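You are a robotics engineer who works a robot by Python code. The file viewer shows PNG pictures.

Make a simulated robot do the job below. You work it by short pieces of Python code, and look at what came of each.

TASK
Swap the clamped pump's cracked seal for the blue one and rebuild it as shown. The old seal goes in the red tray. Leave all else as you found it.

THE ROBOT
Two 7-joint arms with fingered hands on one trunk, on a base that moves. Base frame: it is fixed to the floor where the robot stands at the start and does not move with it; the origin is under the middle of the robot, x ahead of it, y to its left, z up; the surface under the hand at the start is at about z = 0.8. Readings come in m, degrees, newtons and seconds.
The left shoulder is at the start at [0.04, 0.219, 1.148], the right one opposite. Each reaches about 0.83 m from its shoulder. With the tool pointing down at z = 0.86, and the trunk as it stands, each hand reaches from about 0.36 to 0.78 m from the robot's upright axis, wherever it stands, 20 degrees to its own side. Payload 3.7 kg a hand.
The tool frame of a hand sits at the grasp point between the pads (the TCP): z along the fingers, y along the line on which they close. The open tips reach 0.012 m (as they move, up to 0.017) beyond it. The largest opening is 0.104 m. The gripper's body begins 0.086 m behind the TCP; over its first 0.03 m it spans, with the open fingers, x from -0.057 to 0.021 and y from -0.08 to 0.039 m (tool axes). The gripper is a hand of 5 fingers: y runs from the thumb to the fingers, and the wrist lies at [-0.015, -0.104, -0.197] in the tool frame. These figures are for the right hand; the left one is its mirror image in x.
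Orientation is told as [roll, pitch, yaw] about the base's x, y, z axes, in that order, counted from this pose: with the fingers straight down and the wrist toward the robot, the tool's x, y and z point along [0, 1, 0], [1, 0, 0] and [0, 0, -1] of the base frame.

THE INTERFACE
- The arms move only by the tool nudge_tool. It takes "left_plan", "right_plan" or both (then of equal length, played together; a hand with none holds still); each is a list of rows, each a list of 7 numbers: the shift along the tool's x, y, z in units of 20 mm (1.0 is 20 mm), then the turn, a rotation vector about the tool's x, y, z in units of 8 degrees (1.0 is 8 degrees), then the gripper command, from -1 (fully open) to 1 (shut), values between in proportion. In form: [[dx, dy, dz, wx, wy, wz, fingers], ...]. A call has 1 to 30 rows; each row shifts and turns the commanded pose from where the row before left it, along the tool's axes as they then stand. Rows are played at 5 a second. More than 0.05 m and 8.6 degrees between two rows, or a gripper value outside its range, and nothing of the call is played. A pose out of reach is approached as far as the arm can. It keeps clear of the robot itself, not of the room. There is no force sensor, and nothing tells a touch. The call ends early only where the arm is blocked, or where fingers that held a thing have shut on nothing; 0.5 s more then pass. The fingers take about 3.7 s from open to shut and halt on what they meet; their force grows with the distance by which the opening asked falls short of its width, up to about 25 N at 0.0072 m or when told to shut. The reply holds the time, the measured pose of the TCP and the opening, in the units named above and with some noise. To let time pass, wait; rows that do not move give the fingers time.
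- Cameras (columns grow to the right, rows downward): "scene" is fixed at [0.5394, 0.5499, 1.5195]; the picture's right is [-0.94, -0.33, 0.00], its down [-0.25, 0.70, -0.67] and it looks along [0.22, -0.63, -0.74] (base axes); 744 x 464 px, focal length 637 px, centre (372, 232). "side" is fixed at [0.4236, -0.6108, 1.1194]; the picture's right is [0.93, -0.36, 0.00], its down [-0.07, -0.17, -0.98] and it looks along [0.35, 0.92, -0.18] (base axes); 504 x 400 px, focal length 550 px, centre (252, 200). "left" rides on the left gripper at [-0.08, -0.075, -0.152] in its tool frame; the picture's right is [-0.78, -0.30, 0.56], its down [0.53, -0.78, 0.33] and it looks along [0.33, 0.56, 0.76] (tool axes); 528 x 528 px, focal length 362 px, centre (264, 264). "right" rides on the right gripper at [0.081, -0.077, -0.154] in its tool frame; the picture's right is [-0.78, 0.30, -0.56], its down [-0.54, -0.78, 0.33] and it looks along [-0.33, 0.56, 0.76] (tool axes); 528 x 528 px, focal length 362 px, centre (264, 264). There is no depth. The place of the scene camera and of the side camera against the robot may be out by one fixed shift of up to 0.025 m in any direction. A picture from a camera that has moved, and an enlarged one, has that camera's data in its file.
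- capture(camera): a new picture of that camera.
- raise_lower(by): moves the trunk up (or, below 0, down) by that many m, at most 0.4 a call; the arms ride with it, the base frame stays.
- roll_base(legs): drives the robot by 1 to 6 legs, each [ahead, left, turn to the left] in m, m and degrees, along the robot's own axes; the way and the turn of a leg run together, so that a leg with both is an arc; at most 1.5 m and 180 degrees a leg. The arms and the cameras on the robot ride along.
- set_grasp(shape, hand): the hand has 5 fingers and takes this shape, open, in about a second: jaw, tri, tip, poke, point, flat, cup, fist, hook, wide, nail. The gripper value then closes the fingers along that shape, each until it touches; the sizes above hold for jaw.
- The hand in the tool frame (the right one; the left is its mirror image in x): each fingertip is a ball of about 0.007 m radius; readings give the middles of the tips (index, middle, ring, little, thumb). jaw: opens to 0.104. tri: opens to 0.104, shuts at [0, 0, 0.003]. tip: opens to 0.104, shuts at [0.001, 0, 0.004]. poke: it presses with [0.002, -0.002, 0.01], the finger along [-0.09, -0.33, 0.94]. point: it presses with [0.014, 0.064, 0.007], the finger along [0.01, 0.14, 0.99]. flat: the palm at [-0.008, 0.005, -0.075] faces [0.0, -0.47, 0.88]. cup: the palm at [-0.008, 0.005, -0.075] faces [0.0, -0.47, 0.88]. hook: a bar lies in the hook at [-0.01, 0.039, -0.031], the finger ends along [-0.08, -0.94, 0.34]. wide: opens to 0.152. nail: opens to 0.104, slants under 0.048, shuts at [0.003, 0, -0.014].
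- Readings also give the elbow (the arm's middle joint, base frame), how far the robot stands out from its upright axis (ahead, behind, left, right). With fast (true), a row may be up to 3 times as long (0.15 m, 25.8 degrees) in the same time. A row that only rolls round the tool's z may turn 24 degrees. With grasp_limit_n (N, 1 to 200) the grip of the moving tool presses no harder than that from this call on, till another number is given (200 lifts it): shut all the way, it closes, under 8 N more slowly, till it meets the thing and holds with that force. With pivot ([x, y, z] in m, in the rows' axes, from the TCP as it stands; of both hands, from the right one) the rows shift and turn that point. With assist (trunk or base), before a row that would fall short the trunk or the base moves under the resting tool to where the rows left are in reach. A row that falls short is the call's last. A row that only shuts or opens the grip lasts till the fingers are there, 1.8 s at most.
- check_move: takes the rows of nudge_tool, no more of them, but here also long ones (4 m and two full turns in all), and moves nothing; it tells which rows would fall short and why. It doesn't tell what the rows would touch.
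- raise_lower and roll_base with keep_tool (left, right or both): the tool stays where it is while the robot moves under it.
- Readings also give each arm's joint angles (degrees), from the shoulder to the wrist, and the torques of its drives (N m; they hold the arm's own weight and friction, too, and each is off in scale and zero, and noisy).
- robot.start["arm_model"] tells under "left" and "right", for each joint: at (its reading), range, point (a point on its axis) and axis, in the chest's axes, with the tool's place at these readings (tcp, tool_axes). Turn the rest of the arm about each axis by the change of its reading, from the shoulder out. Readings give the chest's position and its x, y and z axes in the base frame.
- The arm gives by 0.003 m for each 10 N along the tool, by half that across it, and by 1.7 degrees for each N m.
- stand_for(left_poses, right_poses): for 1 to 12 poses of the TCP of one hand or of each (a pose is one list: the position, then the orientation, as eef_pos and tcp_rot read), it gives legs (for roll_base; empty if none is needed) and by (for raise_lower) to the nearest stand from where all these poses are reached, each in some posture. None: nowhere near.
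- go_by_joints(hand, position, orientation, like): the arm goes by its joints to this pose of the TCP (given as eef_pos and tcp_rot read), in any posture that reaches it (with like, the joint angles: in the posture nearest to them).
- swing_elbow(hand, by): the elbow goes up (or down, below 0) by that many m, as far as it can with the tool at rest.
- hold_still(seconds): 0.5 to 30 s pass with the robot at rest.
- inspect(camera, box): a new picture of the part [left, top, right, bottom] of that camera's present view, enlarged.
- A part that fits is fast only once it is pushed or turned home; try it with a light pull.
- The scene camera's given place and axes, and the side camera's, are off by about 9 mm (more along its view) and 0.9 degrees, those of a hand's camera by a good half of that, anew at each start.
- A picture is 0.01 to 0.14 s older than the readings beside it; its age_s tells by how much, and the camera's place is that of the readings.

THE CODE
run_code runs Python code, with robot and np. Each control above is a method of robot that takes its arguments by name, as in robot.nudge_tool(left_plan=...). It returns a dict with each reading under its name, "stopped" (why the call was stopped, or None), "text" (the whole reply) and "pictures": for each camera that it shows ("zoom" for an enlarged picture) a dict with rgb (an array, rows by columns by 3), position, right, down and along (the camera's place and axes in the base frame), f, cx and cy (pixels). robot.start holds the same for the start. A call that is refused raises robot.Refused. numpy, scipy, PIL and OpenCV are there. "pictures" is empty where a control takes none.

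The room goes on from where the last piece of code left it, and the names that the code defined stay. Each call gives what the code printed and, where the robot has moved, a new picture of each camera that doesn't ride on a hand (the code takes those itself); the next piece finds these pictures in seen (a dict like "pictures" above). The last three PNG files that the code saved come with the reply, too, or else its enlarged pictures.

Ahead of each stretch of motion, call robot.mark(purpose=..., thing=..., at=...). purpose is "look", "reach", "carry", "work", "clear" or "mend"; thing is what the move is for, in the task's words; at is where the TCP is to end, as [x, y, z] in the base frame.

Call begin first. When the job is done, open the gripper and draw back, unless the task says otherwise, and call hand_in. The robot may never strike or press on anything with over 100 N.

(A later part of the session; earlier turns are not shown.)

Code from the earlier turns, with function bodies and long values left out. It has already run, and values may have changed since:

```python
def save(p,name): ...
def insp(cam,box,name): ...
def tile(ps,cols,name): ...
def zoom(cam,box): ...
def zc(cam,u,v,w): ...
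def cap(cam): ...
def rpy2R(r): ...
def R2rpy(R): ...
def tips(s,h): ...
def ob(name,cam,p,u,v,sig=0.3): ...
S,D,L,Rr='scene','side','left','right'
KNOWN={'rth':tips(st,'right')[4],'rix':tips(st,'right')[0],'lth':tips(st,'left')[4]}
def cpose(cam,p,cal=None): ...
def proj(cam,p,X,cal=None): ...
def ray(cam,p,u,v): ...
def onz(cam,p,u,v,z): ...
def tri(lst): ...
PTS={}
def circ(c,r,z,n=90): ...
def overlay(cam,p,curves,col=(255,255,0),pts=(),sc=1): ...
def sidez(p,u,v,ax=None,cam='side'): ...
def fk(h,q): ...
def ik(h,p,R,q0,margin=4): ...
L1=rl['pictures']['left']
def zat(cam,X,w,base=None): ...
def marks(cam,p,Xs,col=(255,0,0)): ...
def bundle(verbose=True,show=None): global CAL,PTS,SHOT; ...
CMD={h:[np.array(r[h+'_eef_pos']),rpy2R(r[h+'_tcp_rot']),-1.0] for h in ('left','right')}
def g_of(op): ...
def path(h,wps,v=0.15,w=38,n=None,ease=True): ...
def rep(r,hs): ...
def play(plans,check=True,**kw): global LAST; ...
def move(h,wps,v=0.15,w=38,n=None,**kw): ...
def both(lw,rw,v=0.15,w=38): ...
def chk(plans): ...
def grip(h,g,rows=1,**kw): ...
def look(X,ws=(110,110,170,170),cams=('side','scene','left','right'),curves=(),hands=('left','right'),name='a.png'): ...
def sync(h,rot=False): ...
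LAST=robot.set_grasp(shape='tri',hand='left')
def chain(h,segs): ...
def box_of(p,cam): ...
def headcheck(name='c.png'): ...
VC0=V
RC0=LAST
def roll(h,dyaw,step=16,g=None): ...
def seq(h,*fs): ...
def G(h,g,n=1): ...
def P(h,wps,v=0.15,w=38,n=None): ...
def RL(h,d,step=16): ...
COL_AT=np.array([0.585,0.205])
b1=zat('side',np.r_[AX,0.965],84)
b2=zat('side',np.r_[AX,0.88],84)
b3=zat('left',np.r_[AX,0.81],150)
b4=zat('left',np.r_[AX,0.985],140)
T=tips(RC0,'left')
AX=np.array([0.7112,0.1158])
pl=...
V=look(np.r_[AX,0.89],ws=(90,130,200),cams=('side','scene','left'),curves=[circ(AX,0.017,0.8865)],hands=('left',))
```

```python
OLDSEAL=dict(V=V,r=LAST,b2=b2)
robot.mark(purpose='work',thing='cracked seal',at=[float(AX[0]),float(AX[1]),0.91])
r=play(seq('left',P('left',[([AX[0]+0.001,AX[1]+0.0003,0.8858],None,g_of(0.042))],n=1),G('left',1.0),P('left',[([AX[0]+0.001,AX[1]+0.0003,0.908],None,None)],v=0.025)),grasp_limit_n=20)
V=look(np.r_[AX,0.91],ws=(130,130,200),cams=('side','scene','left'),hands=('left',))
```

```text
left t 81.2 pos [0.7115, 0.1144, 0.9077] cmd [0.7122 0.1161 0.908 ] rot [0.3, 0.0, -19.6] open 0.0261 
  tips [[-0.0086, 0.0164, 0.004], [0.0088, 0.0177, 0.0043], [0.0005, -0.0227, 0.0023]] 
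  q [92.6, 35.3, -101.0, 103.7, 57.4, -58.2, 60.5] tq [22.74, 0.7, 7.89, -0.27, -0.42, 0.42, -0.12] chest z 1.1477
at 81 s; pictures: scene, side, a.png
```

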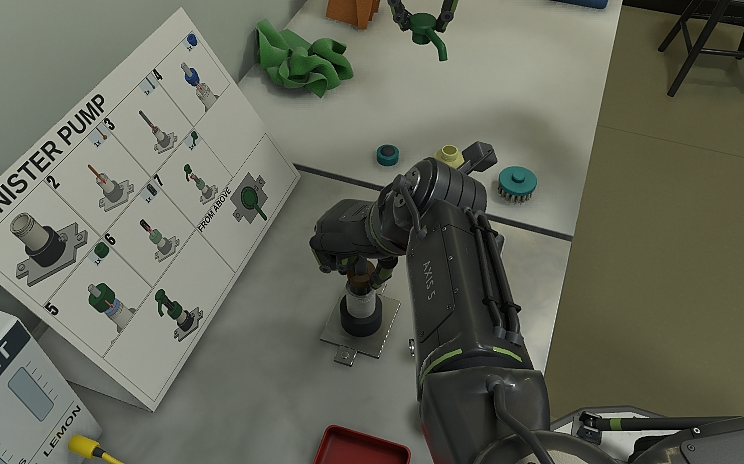

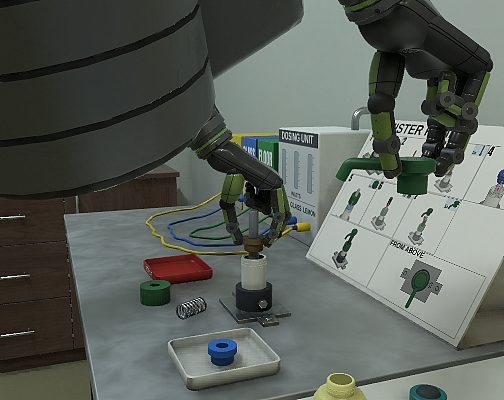

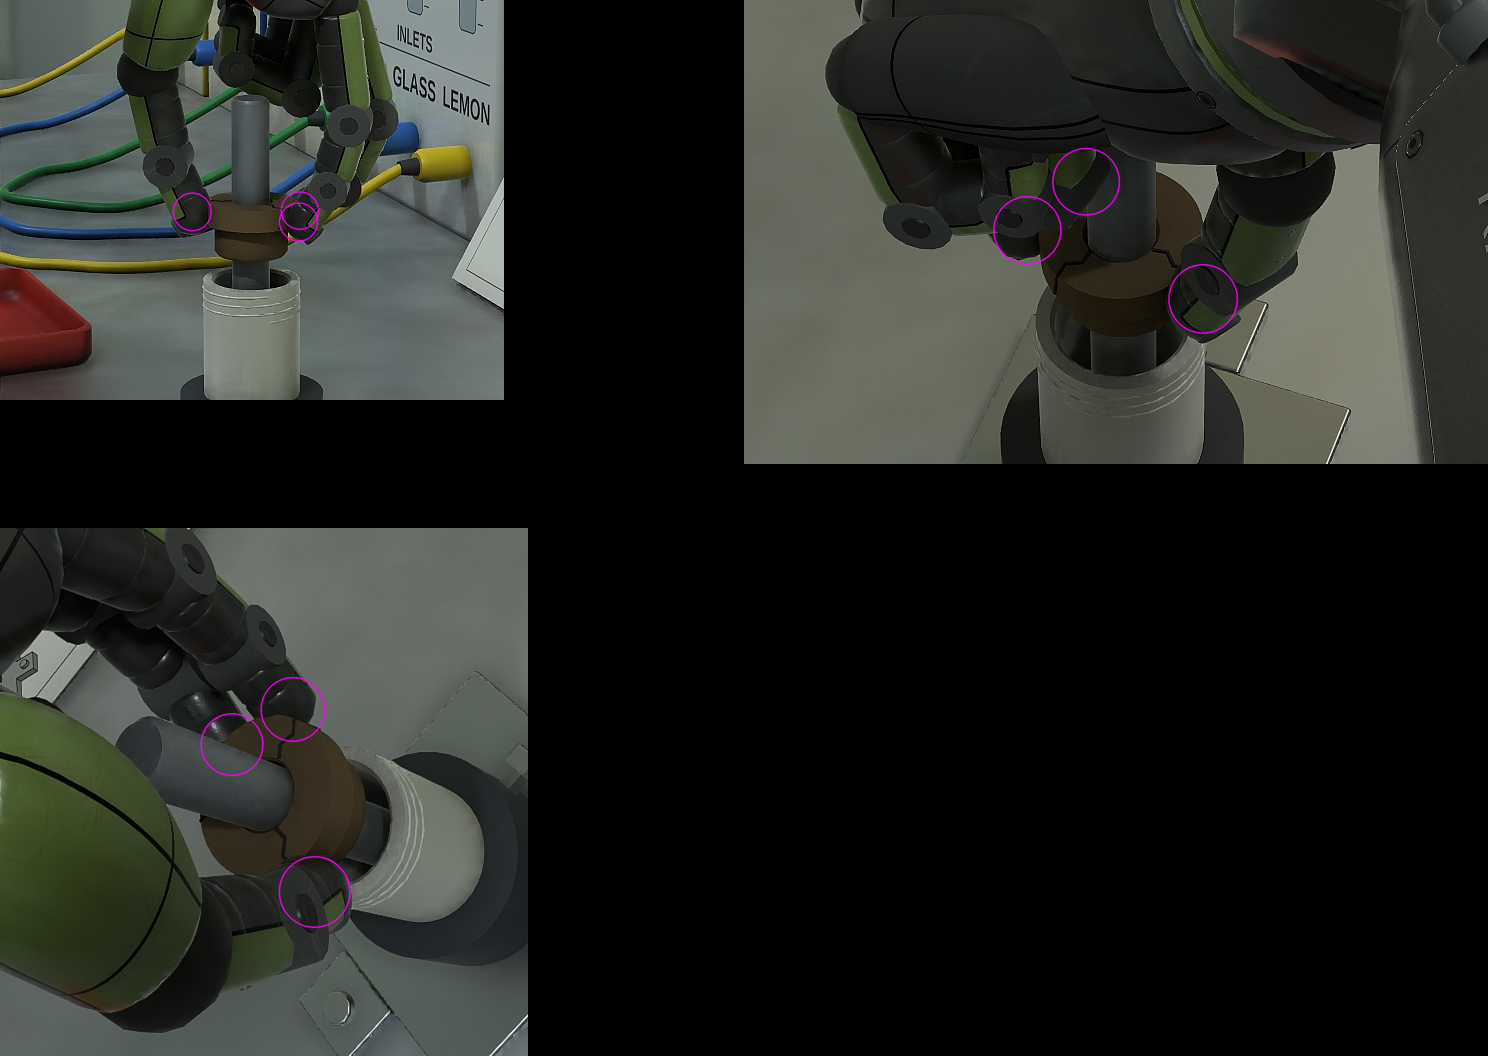

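```python
robot.mark(purpose='carry',thing='cracked seal',at=[0.645,0.32,0.823])
r=move('left',[([AX[0]+0.0016,AX[1]+0.0001,0.92],None,None),([AX[0]+0.0016,AX[1]+0.0001,0.98],None,None)],v=0.06)
V=look(np.r_[AX,0.94],ws=(130,130,200),cams=('side','scene','left'),hands=('left',))
OLDFREE=dict(V=V,r=LAST)
print([onz('left',L1,u,v,0.815) for u,v in [(356,320),(414,413),(276,371),(312,466)]])
```

```text
left t 83.2 pos [0.7135, 0.1128, 0.9803] cmd [0.7128 0.1159 0.98  ] rot [0.3, 0.0, -19.6] open 0.0261 
  tips [[-0.0086, 0.0164, 0.004], [0.0088, 0.0177, 0.0043], [0.0005, -0.0227, 0.0023]] 
  q [99.8, 35.4, -97.1, 103.5, 67.3, -63.4, 55.8] tq [22.69, -0.35, 7.99, -0.71, -0.4, 0.48, -0.13] chest z 1.1493
[array([0.6952, 0.2694, 0.815 ]), array([0.5992, 0.262 , 0.815 ]), array([0.6902, 0.3737, 0.815 ]), array([0.5936, 0.3703, 0.815 ])]
at 83 s; pictures: scene, side, a.png
```

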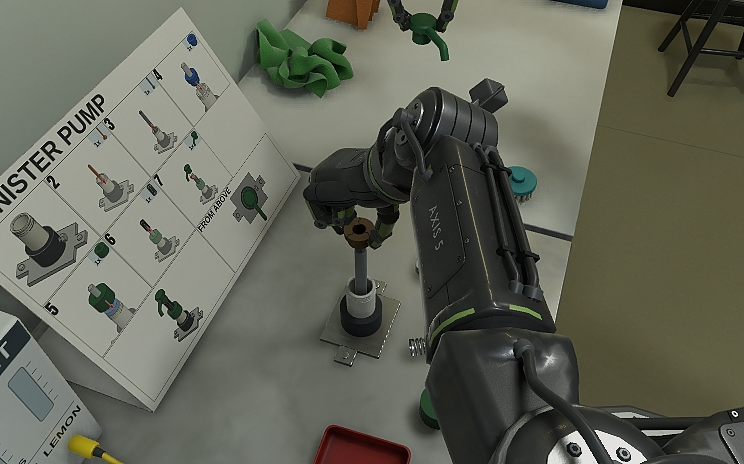

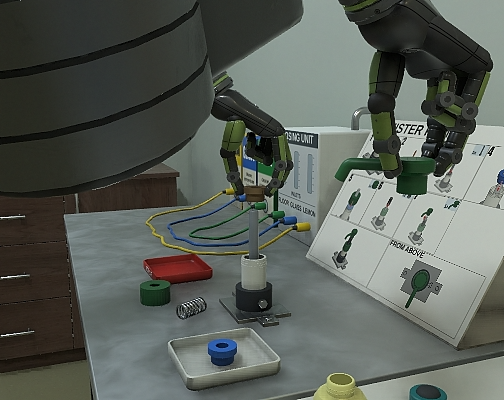

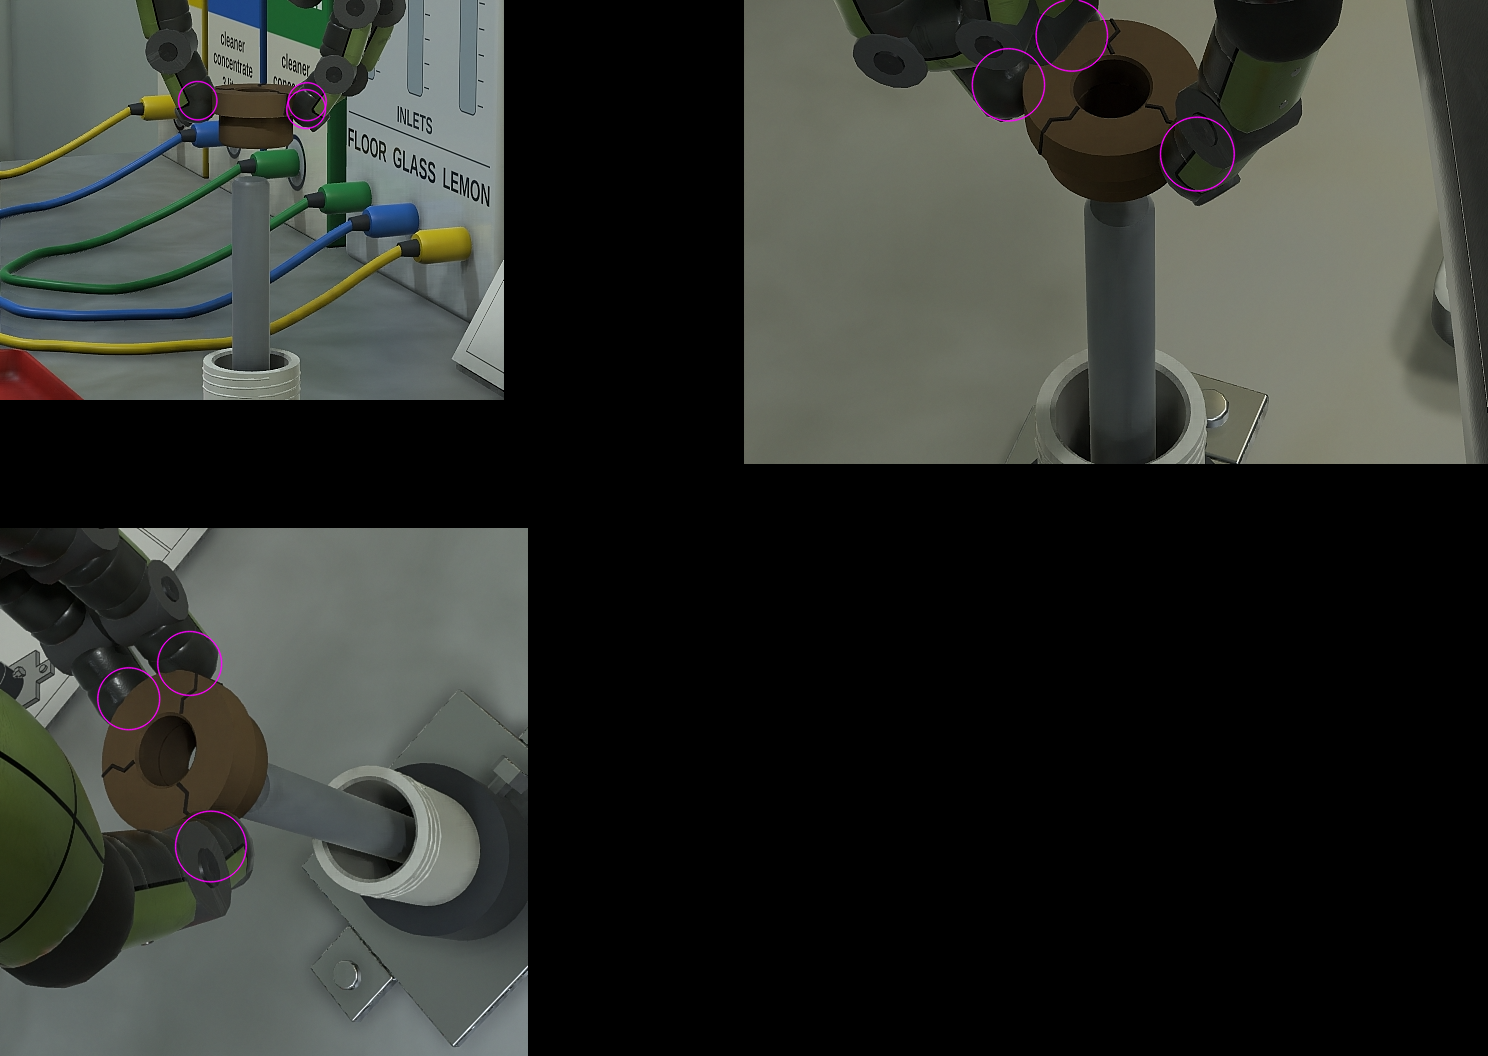

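```python
r=play(seq('left',P('left',[([0.69,0.18,0.975],-15,None),([0.652,0.30,0.89],-5,None),([0.645,0.319,0.833],-5,None)],v=0.14),P('left',[([0.645,0.319,0.8215],None,None)],v=0.035)))
V=look(np.array([0.645,0.319,0.82]),ws=(90,130,240),cams=('side','scene','left'),hands=('left',))
```

```text
left t 86.5 pos [0.6457, 0.3203, 0.8216] cmd [0.645  0.319  0.8215] rot [0.2, 0.1, -5.2] open 0.0261 
  tips [[-0.0086, 0.0164, 0.004], [0.0088, 0.0177, 0.0043], [0.0005, -0.0227, 0.0023]] 
  q [84.6, 67.8, -109.6, 116.8, 40.2, -48.1, 66.3] tq [14.37, 0.77, 6.86, 0.33, -0.38, 0.34, -0.03] chest z 1.1484
at 86 s; pictures: scene, side, a.png
```

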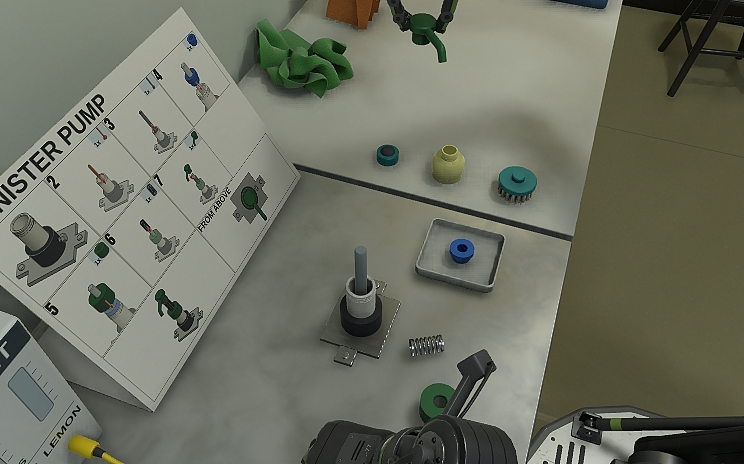

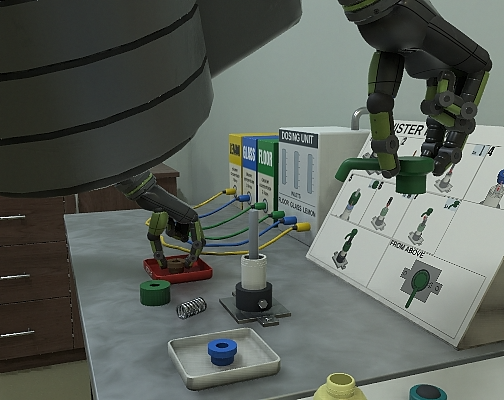

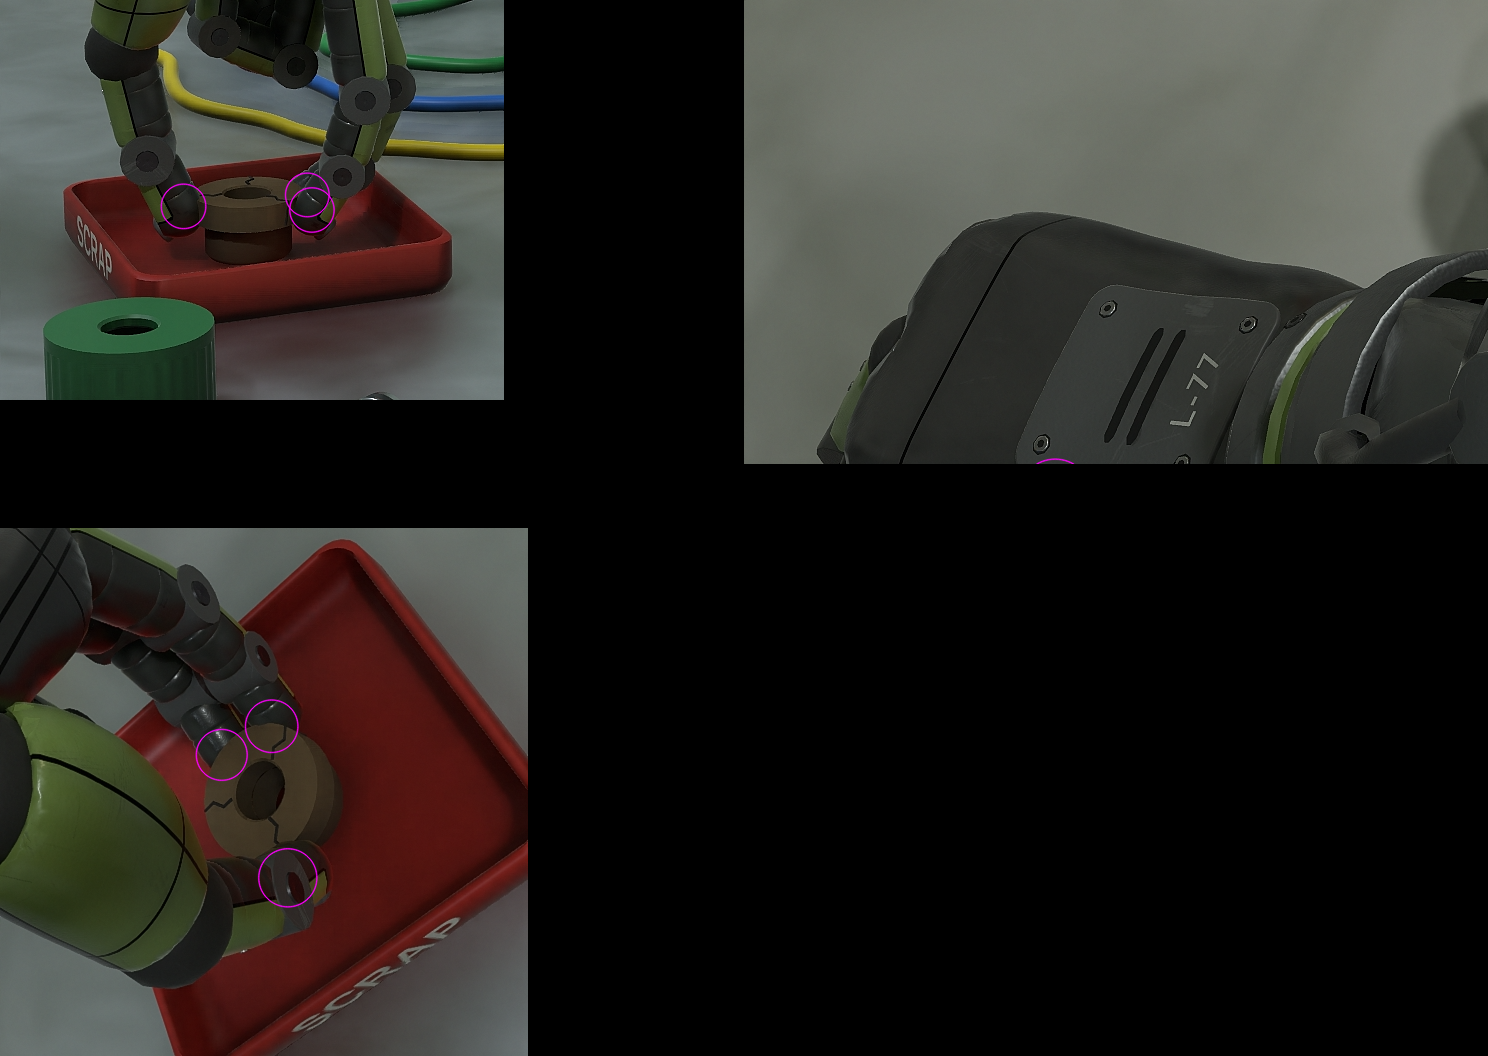

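```python
m1=zat('scene',np.array([0.621,0.128,0.81]),124);m2=zat('scene',np.r_[COL_AT,0.82],124);m3=zat('side',np.array([0.6,0.16,0.81]),90);m4=zat('scene',np.r_[AX,0.92],124)
tile([m1,m2,m3,m4],2,'b.png')
SE=PTS['seal']
robot.mark(purpose='clear',thing='cracked seal',at=[0.643,0.315,0.86])
r=grip('left',g_of(0.047))
robot.mark(purpose='reach',thing='blue seal',at=[float(SE[0]),float(SE[1]),0.8225])
r=play(seq('left',P('left',[([0.643,0.315,0.855],None,None),([0.605,0.2,0.895],-15,None),([0.603,0.06,0.89],-28,None),([SE[0],SE[1]+0.002,0.858],-35,None),([SE[0]+0.001,SE[1],0.8222],-35,None)],v=0.17)))
V=look(SE,ws=(100,130,200),cams=('side','scene','left'),curves=[circ(SE,0.017,SE[2])],hands=('left',))
```

```text
left t 88.6 pos [0.6448, 0.3185, 0.8216] cmd [0.645  0.319  0.8215] rot [0.1, 0.1, -4.5] open 0.0478 
  tips [[-0.0084, 0.0298, 0.0037], [0.0081, 0.0306, 0.0041], [-0.0005, -0.0318, 0.0032]] 
  q [84.5, 67.5, -109.4, 116.9, 40.0, -48.7, 67.1] tq [14.76, 0.8, 7.2, 0.89, -0.51, 0.32, -0.05] chest z 1.1484
left t 92.6 pos [0.6176, -0.0315, 0.8217] cmd [ 0.6166 -0.0307  0.8222] rot [0.1, -0.2, -35.0] open 0.0478 
  tips [[-0.0082, 0.0306, 0.0042], [0.0081, 0.0306, 0.0041], [-0.0005, -0.0318, 0.0032]] 
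  q [81.3, 15.5, -104.9, 104.6, 40.7, -59.1, 71.5] tq [20.97, 0.5, 7.39, 0.82, -0.53, 0.44, -0.12] chest z 1.1486
at 93 s; pictures: scene, side, b.png, a.png
```

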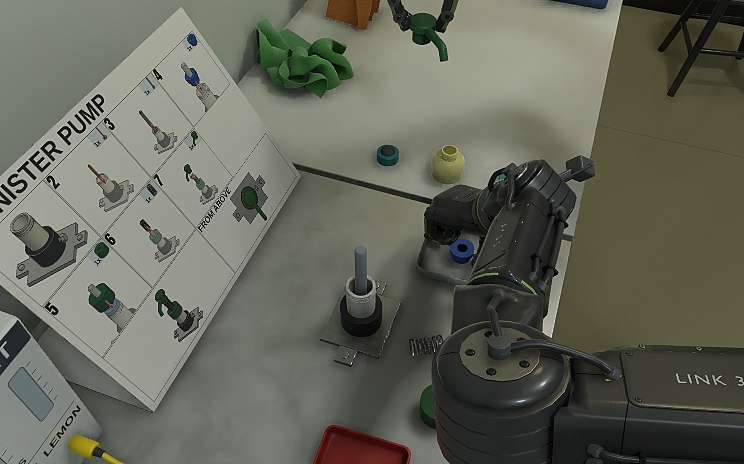

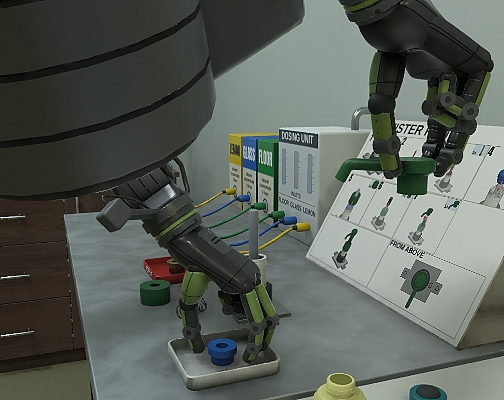

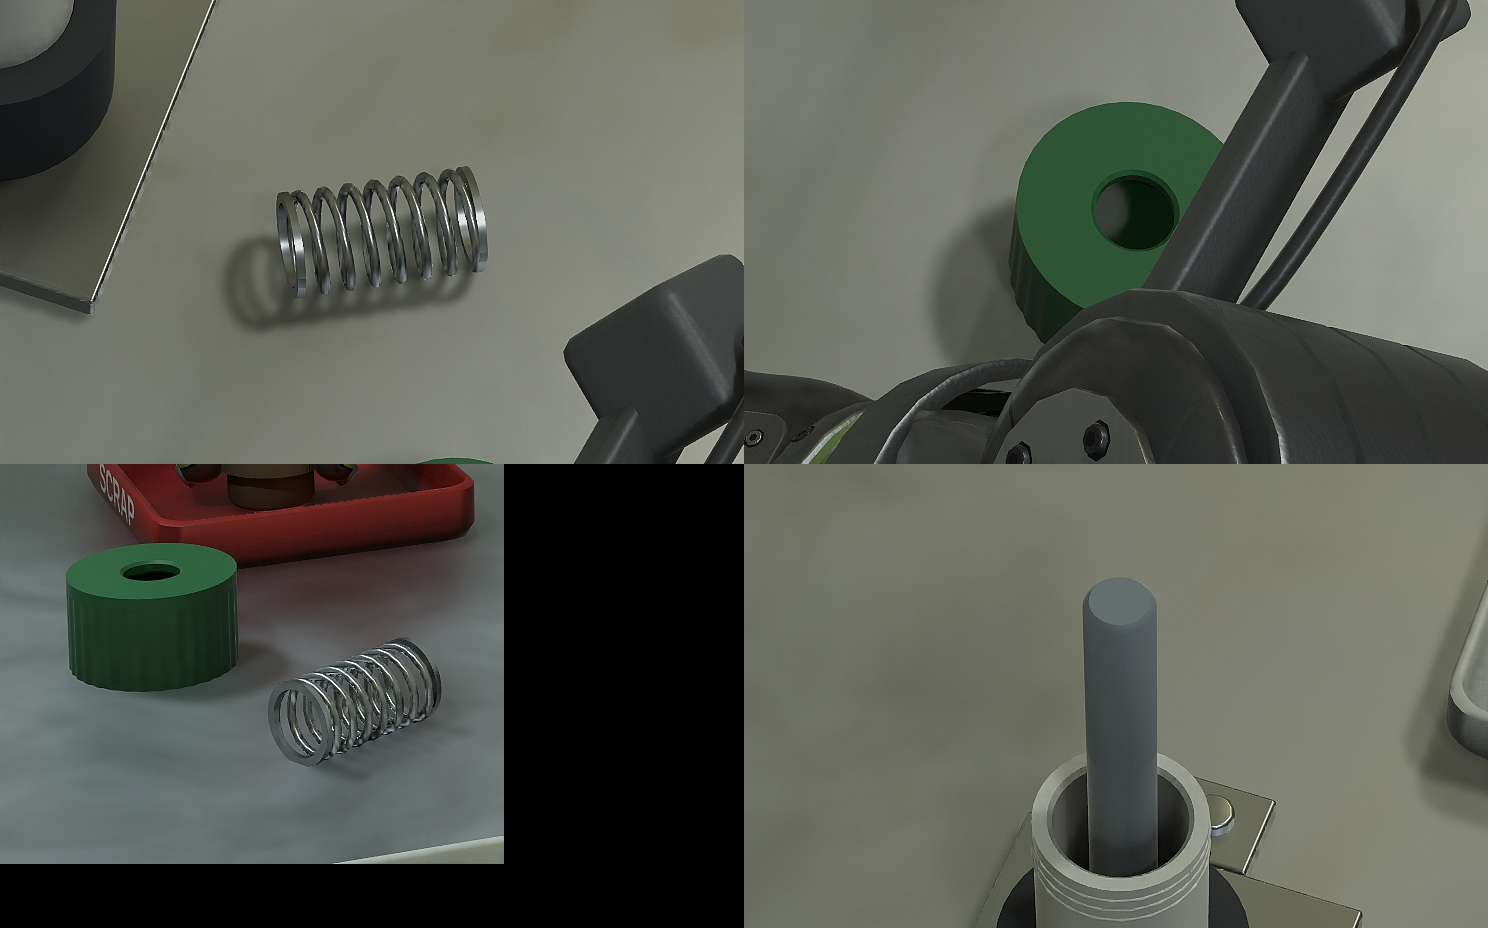

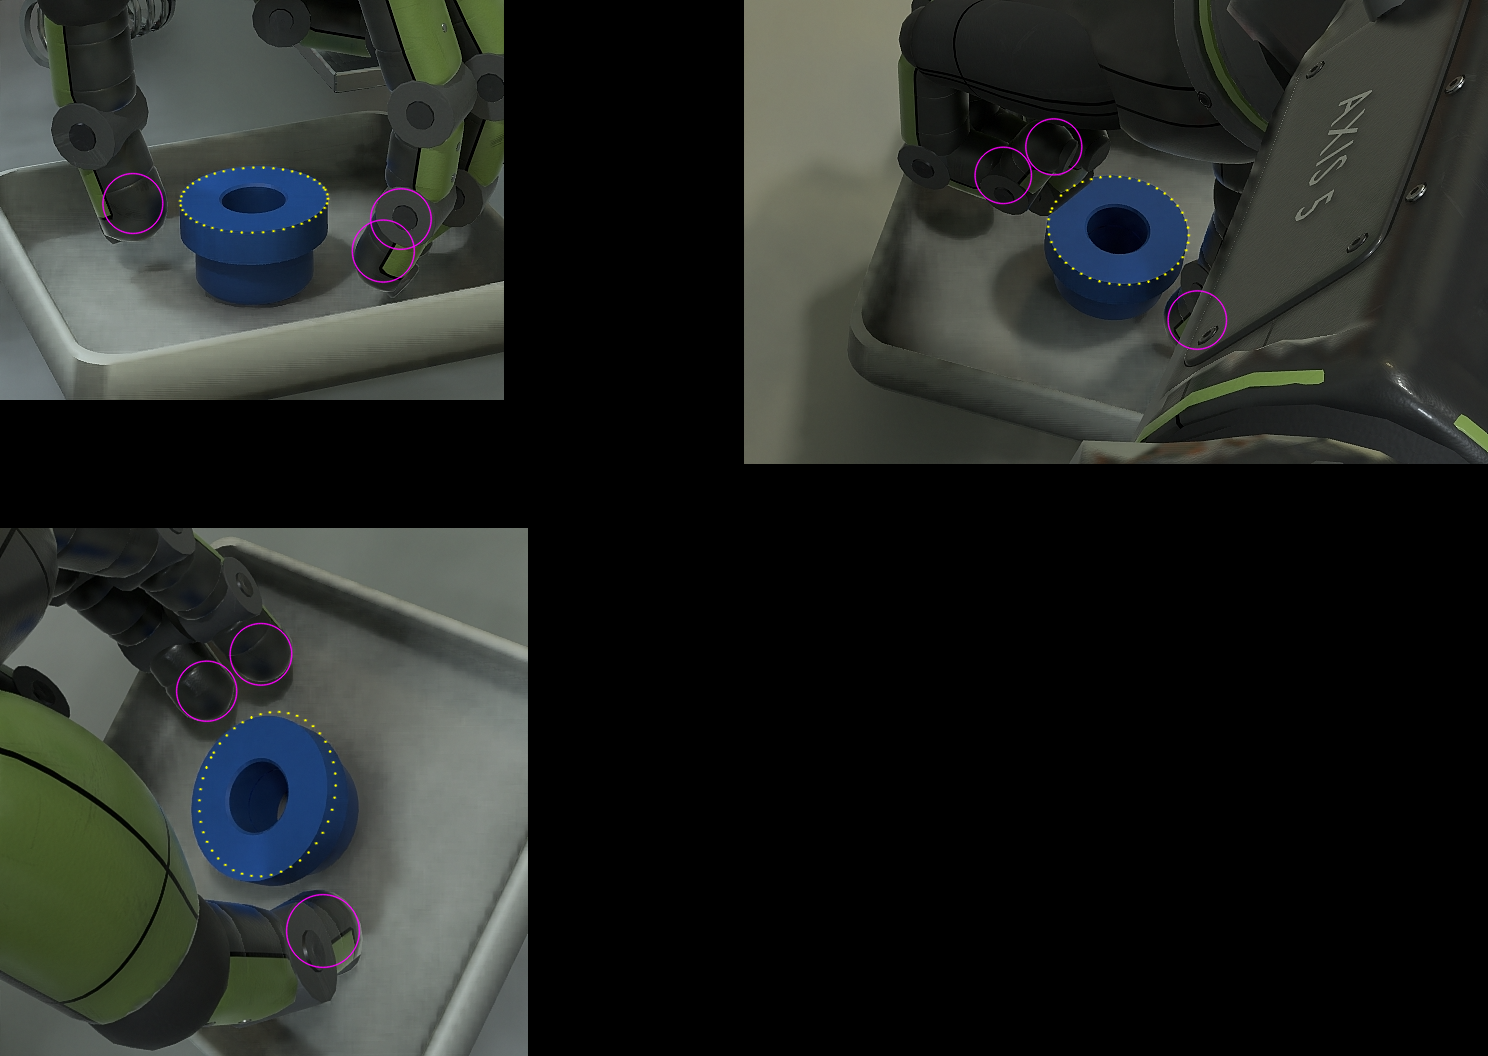

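```python
r=play(seq('left',P('left',[([SE[0]+0.0005,SE[1]+0.0005,0.8227],None,g_of(0.042))],n=1),G('left',1.0)))
robot.mark(purpose='carry',thing='blue seal',at=[float(AX[0]),float(AX[1]),0.886])
if r['left_opening']>0.02:
    r=play(seq('left',P('left',[([SE[0]+0.002,SE[1]+0.003,0.86],None,None),([0.66,0.04,0.962],-27,None),([0.70,0.098,0.982],-21,None),([AX[0]+0.0012,AX[1]+0.0005,0.976],-20,None)],v=0.12)))
V=look(np.r_[AX,0.957],ws=(84,124,160),cams=('side','scene','left'),hands=())
```

```text
left t 94.1 pos [0.6161, -0.0314, 0.823] cmd [ 0.6161 -0.0302  0.8227] rot [0.1, -0.2, -35.0] open 0.03 
  tips [[-0.0079, 0.0219, 0.0039], [0.0097, 0.0212, 0.0035], [-0.002, -0.0191, 0.0022]] 
  q [81.4, 15.6, -104.9, 104.9, 40.7, -59.3, 71.6] tq [21.3, 0.19, 7.48, 0.62, -0.52, 0.34, -0.07] chest z 1.1486
left t 97.6 pos [0.7124, 0.1151, 0.9741] cmd [0.7124 0.1163 0.976 ] rot [0.3, -0.1, -19.8] open 0.0283 
  tips [[-0.0088, 0.0222, 0.0038], [0.0097, 0.0212, 0.0035], [-0.002, -0.0191, 0.0022]] 
  q [98.1, 35.8, -96.1, 103.9, 65.9, -63.7, 55.7] tq [21.51, -0.23, 7.91, -0.91, -0.55, 0.61, -0.03] chest z 1.1486
at 98 s; pictures: scene, side, a.png
```

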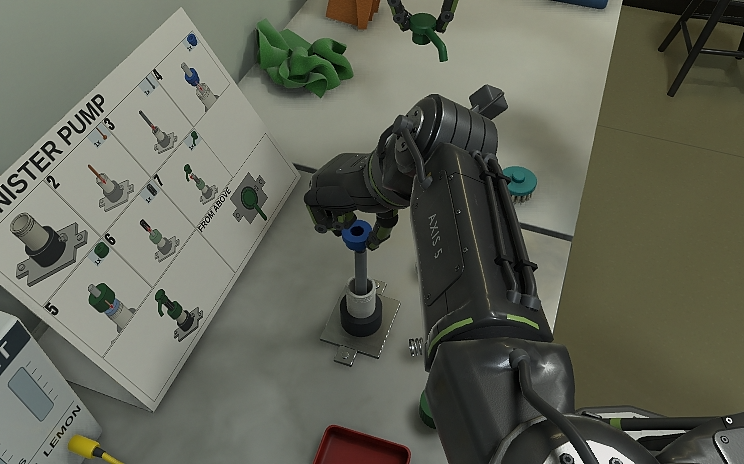

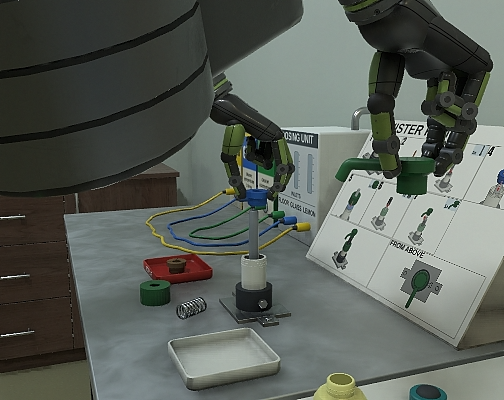

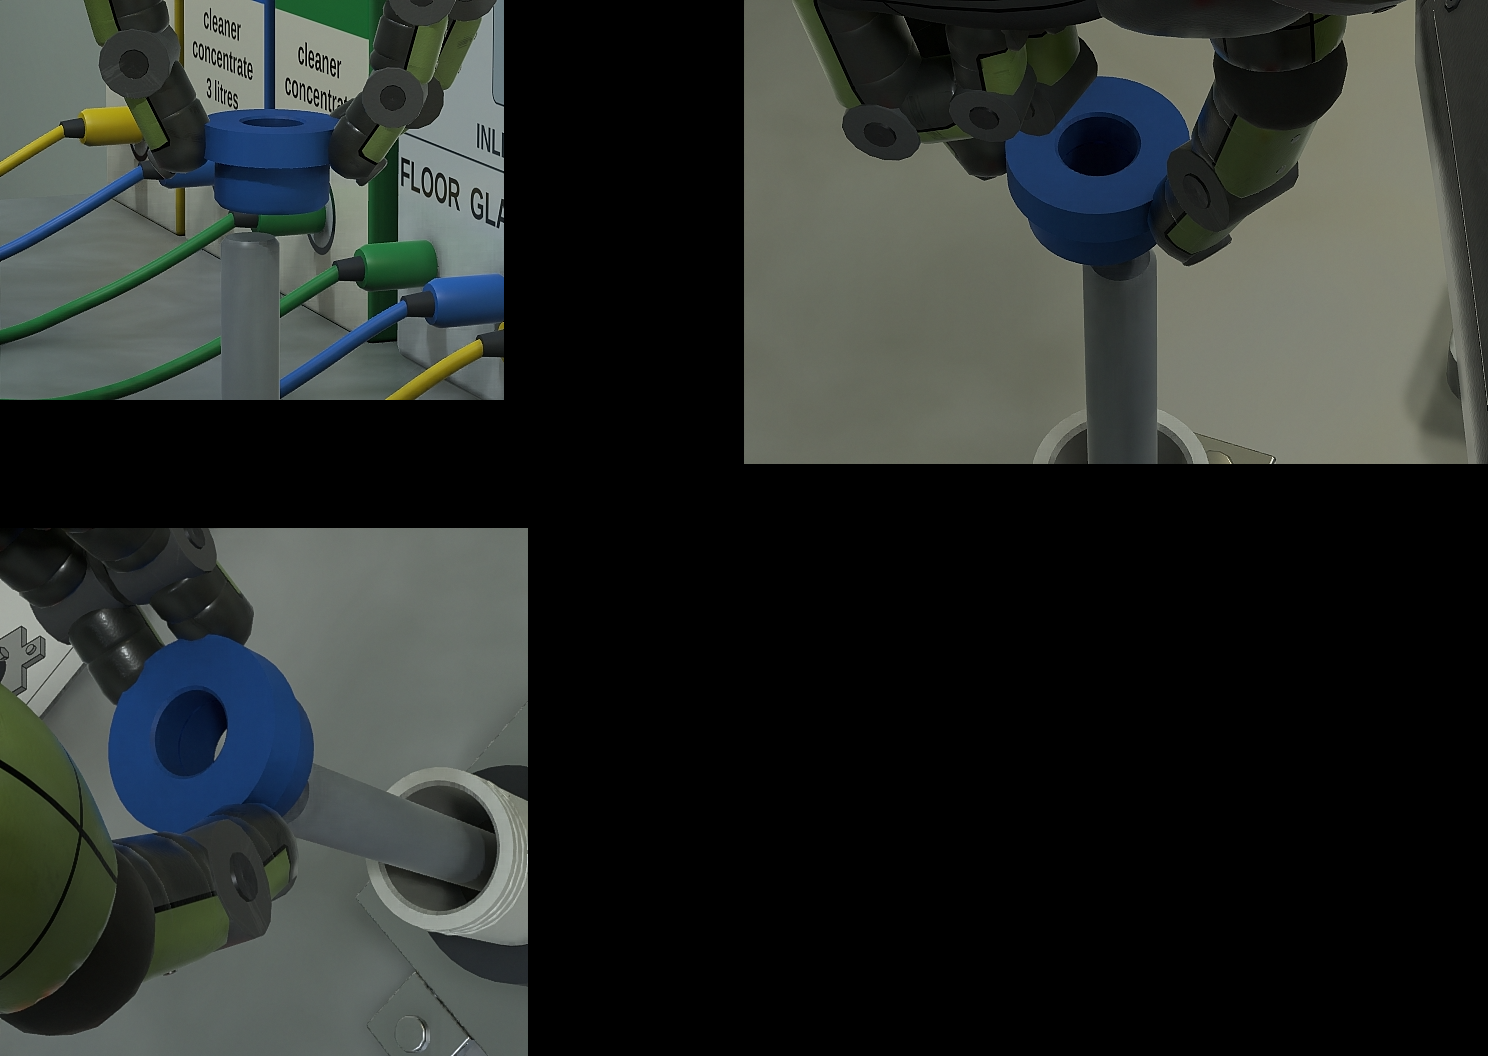

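```python
X,e=tri([(D,V['side'],272,122),(S,V['scene'],355,143),(L,V['left'],191,204)]);print(X,e)
X2,e=tri([(D,V['side'],272,122),(S,V['scene'],355,143)]);print(X2,e)
ROD,e=tri([(D,V['side'],250,237),(S,m4,375,137)]);print('rod',ROD,e)
COLP,e=tri([(D,m3,151,106),(S,m2,392,210)]);print('collar',COLP,e)
def show(V,curves,name='a.png'):
    tile([overlay(c,p,curves) for c,p in V.items()],2,name)
show(V,[circ(X2,0.017,X2[2]),circ(X2,0.0135,X2[2]-0.019),circ(ROD,0.007,ROD[2]-0.0015),circ(AX,0.018,0.878)])
```

```text
[0.7159 0.1124 0.9768] [0.0007761117347375498, 0.0007168339124836652, 0.0013880022908482283]
[0.7153 0.112  0.9762] [1.9505527128864244e-05, 1.9505527129098726e-05]
rod [0.7108 0.1149 0.9483] [5.7289752509956786e-05, 5.728975250996702e-05]
collar [0.5823 0.2016 0.825 ] [6.497683952028835e-05, 6.497683952022604e-05]
at 98 s; pictures: a.png
```

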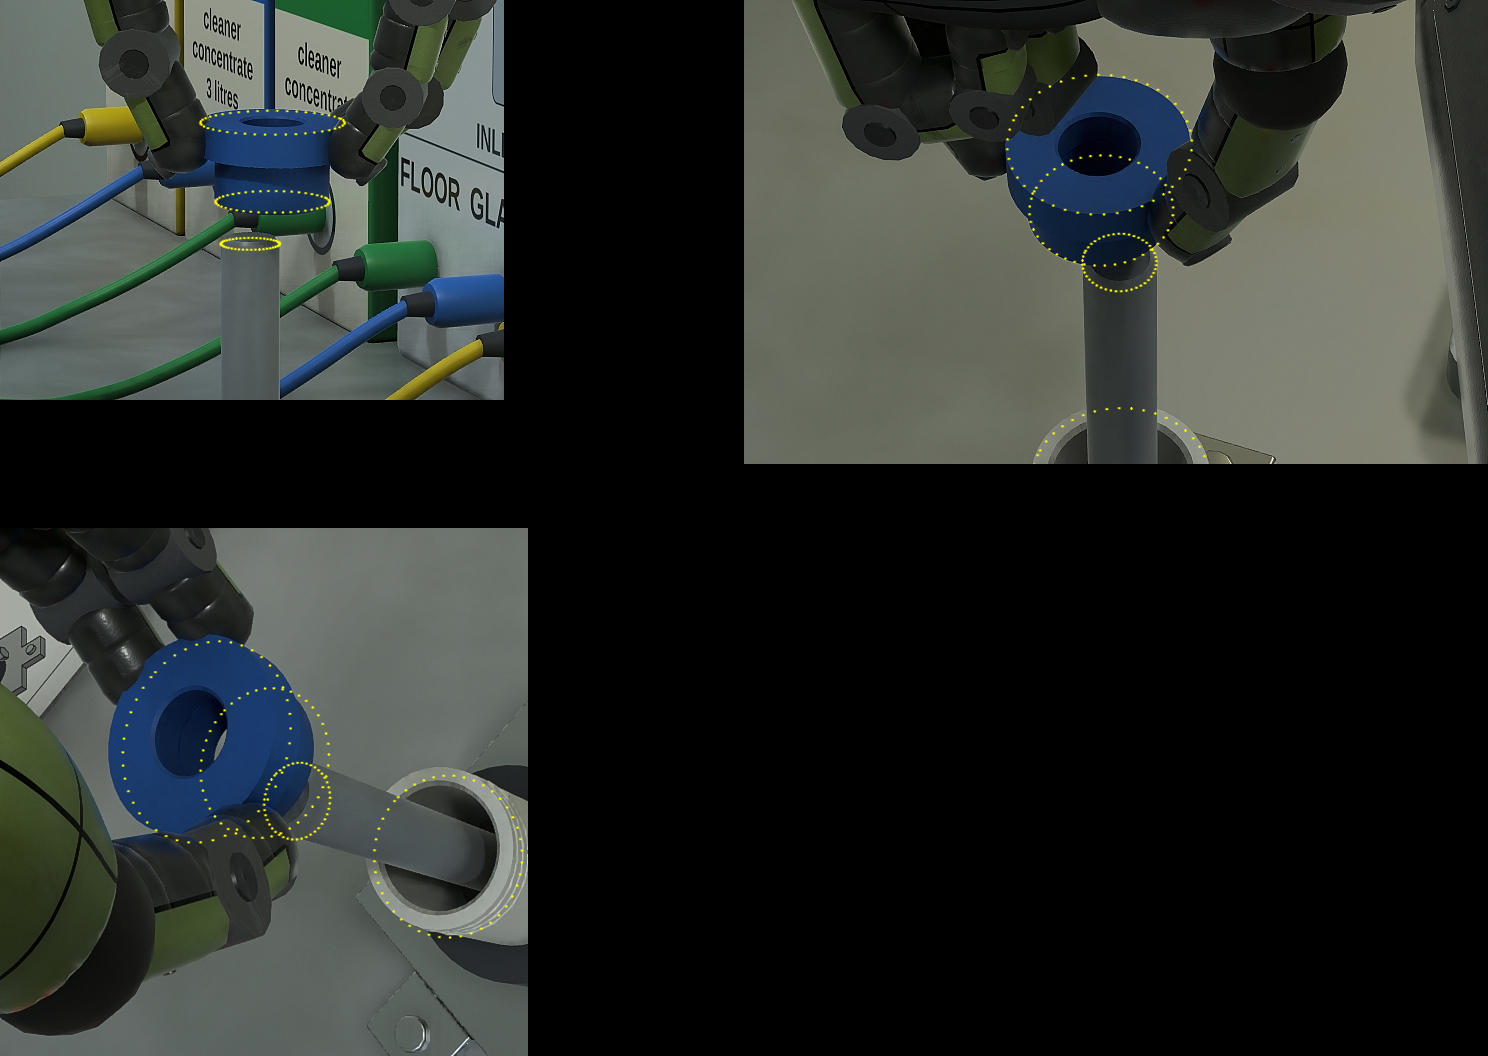

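```python
def rel(h,d,v=0.03,g=None,**kw): return move(h,[(CMD[h][0]+np.array(d),None,g)],v=v,**kw)
r=rel('left',[-0.0045,0.0029,-0.006])
V=look(np.r_[AX,0.957],ws=(84,124,160),cams=('side','scene','left'),hands=(),curves=[circ(ROD,0.017,0.9702),circ(ROD,0.0078,0.9702)])
```

```text
left t 98.6 pos [0.7069, 0.1191, 0.9686] cmd [0.7079 0.1192 0.97  ] rot [0.3, -0.1, -19.8] open 0.0283 
  tips [[-0.0088, 0.0222, 0.0038], [0.0097, 0.0212, 0.0035], [-0.002, -0.0191, 0.0022]] 
  q [97.6, 36.9, -96.3, 105.6, 64.8, -63.6, 56.6] tq [21.34, 0.05, 7.97, -0.6, -0.57, 0.46, -0.12] chest z 1.1486
at 99 s; pictures: scene, side, a.png
```

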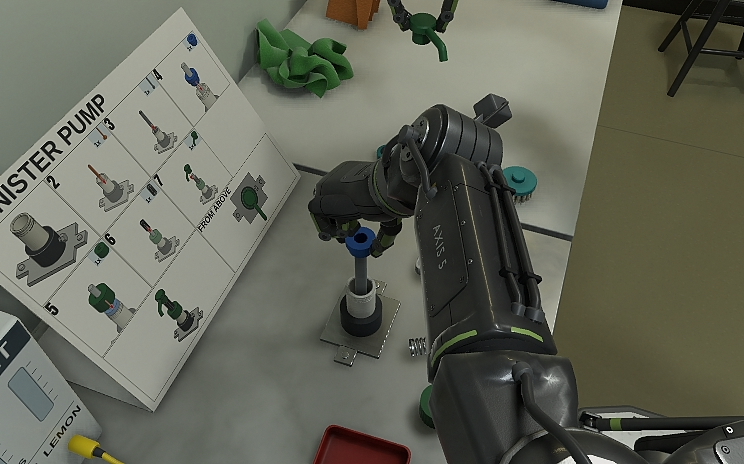

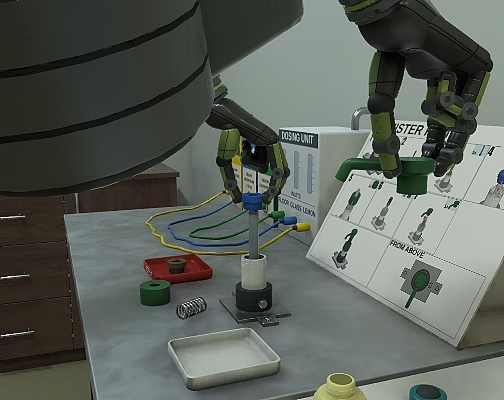

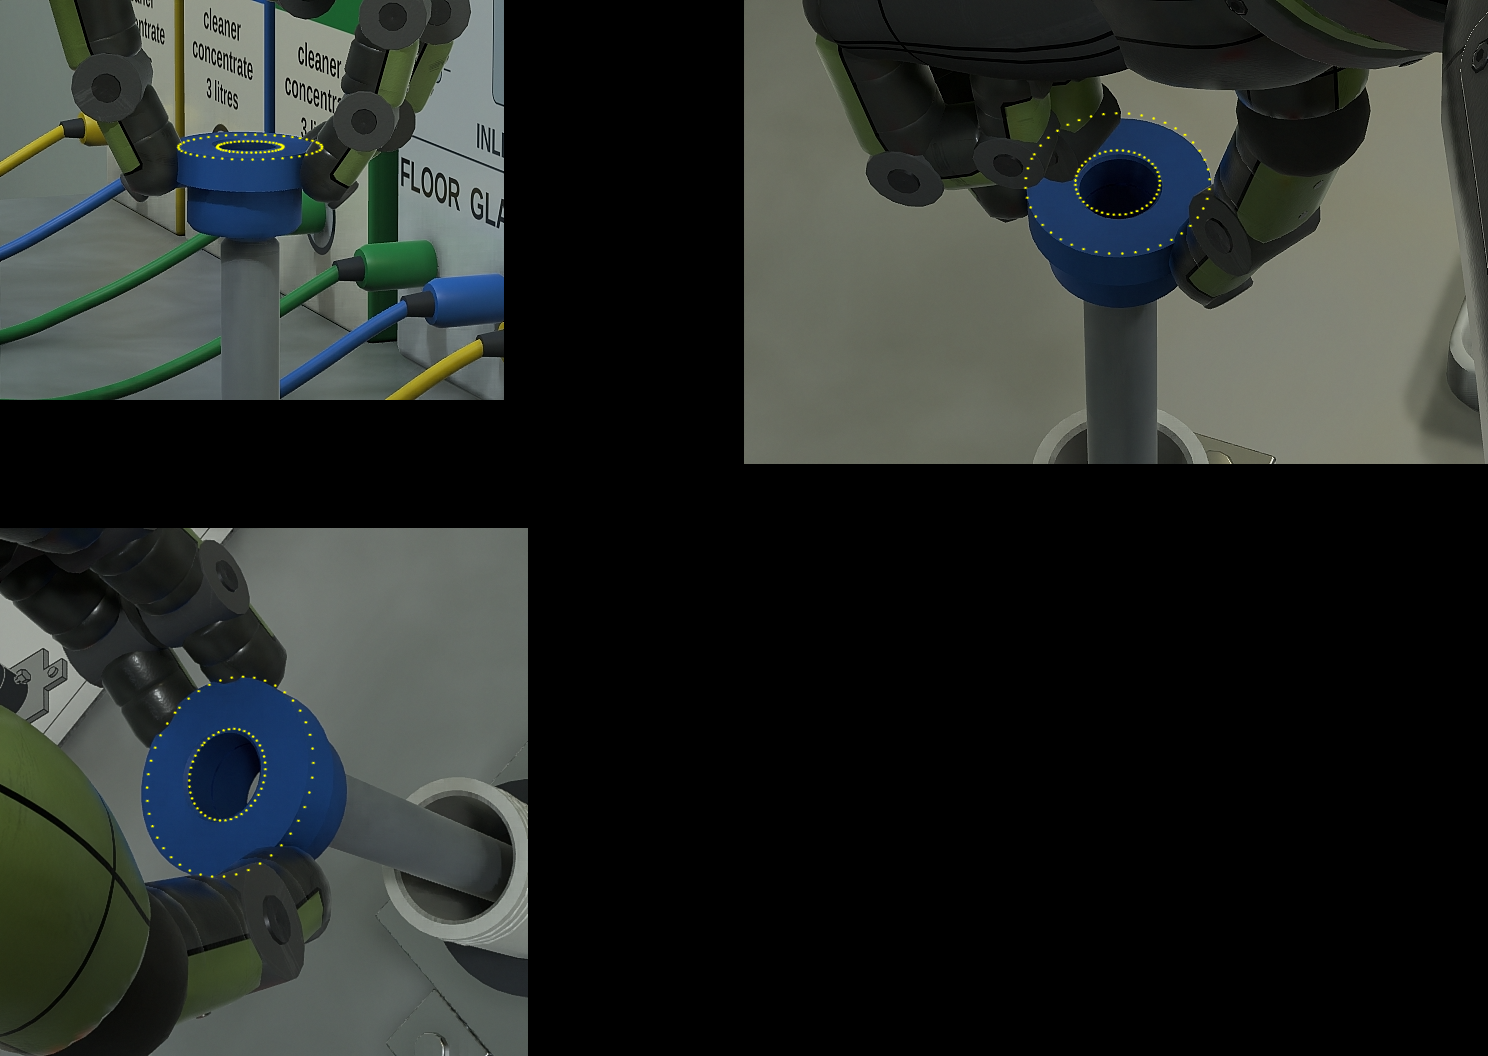

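```python
p=CMD['left'][0]
r=move('left',[(p+[0.0006,-0.0009,-0.002],None,None),(p+[0.0006,-0.0009,-0.016],None,None)],v=0.02)
V=look(np.r_[AX,0.95],ws=(84,124,160),cams=('side','scene','left'),hands=(),curves=[circ(ROD,0.017,0.9542)])
```

```text
left t 100.0 pos [0.7078, 0.117, 0.9525] cmd [0.7085 0.1183 0.954 ] rot [0.2, -0.1, -19.8] open 0.0283 
  tips [[-0.0088, 0.0222, 0.0038], [0.0097, 0.0212, 0.0035], [-0.002, -0.0191, 0.0022]] 
  q [95.8, 36.7, -96.9, 105.6, 62.6, -62.6, 57.6] tq [21.44, 0.41, 7.75, -0.36, -0.52, 0.6, -0.08] chest z 1.1486
at 100 s; pictures: scene, side, a.png
```

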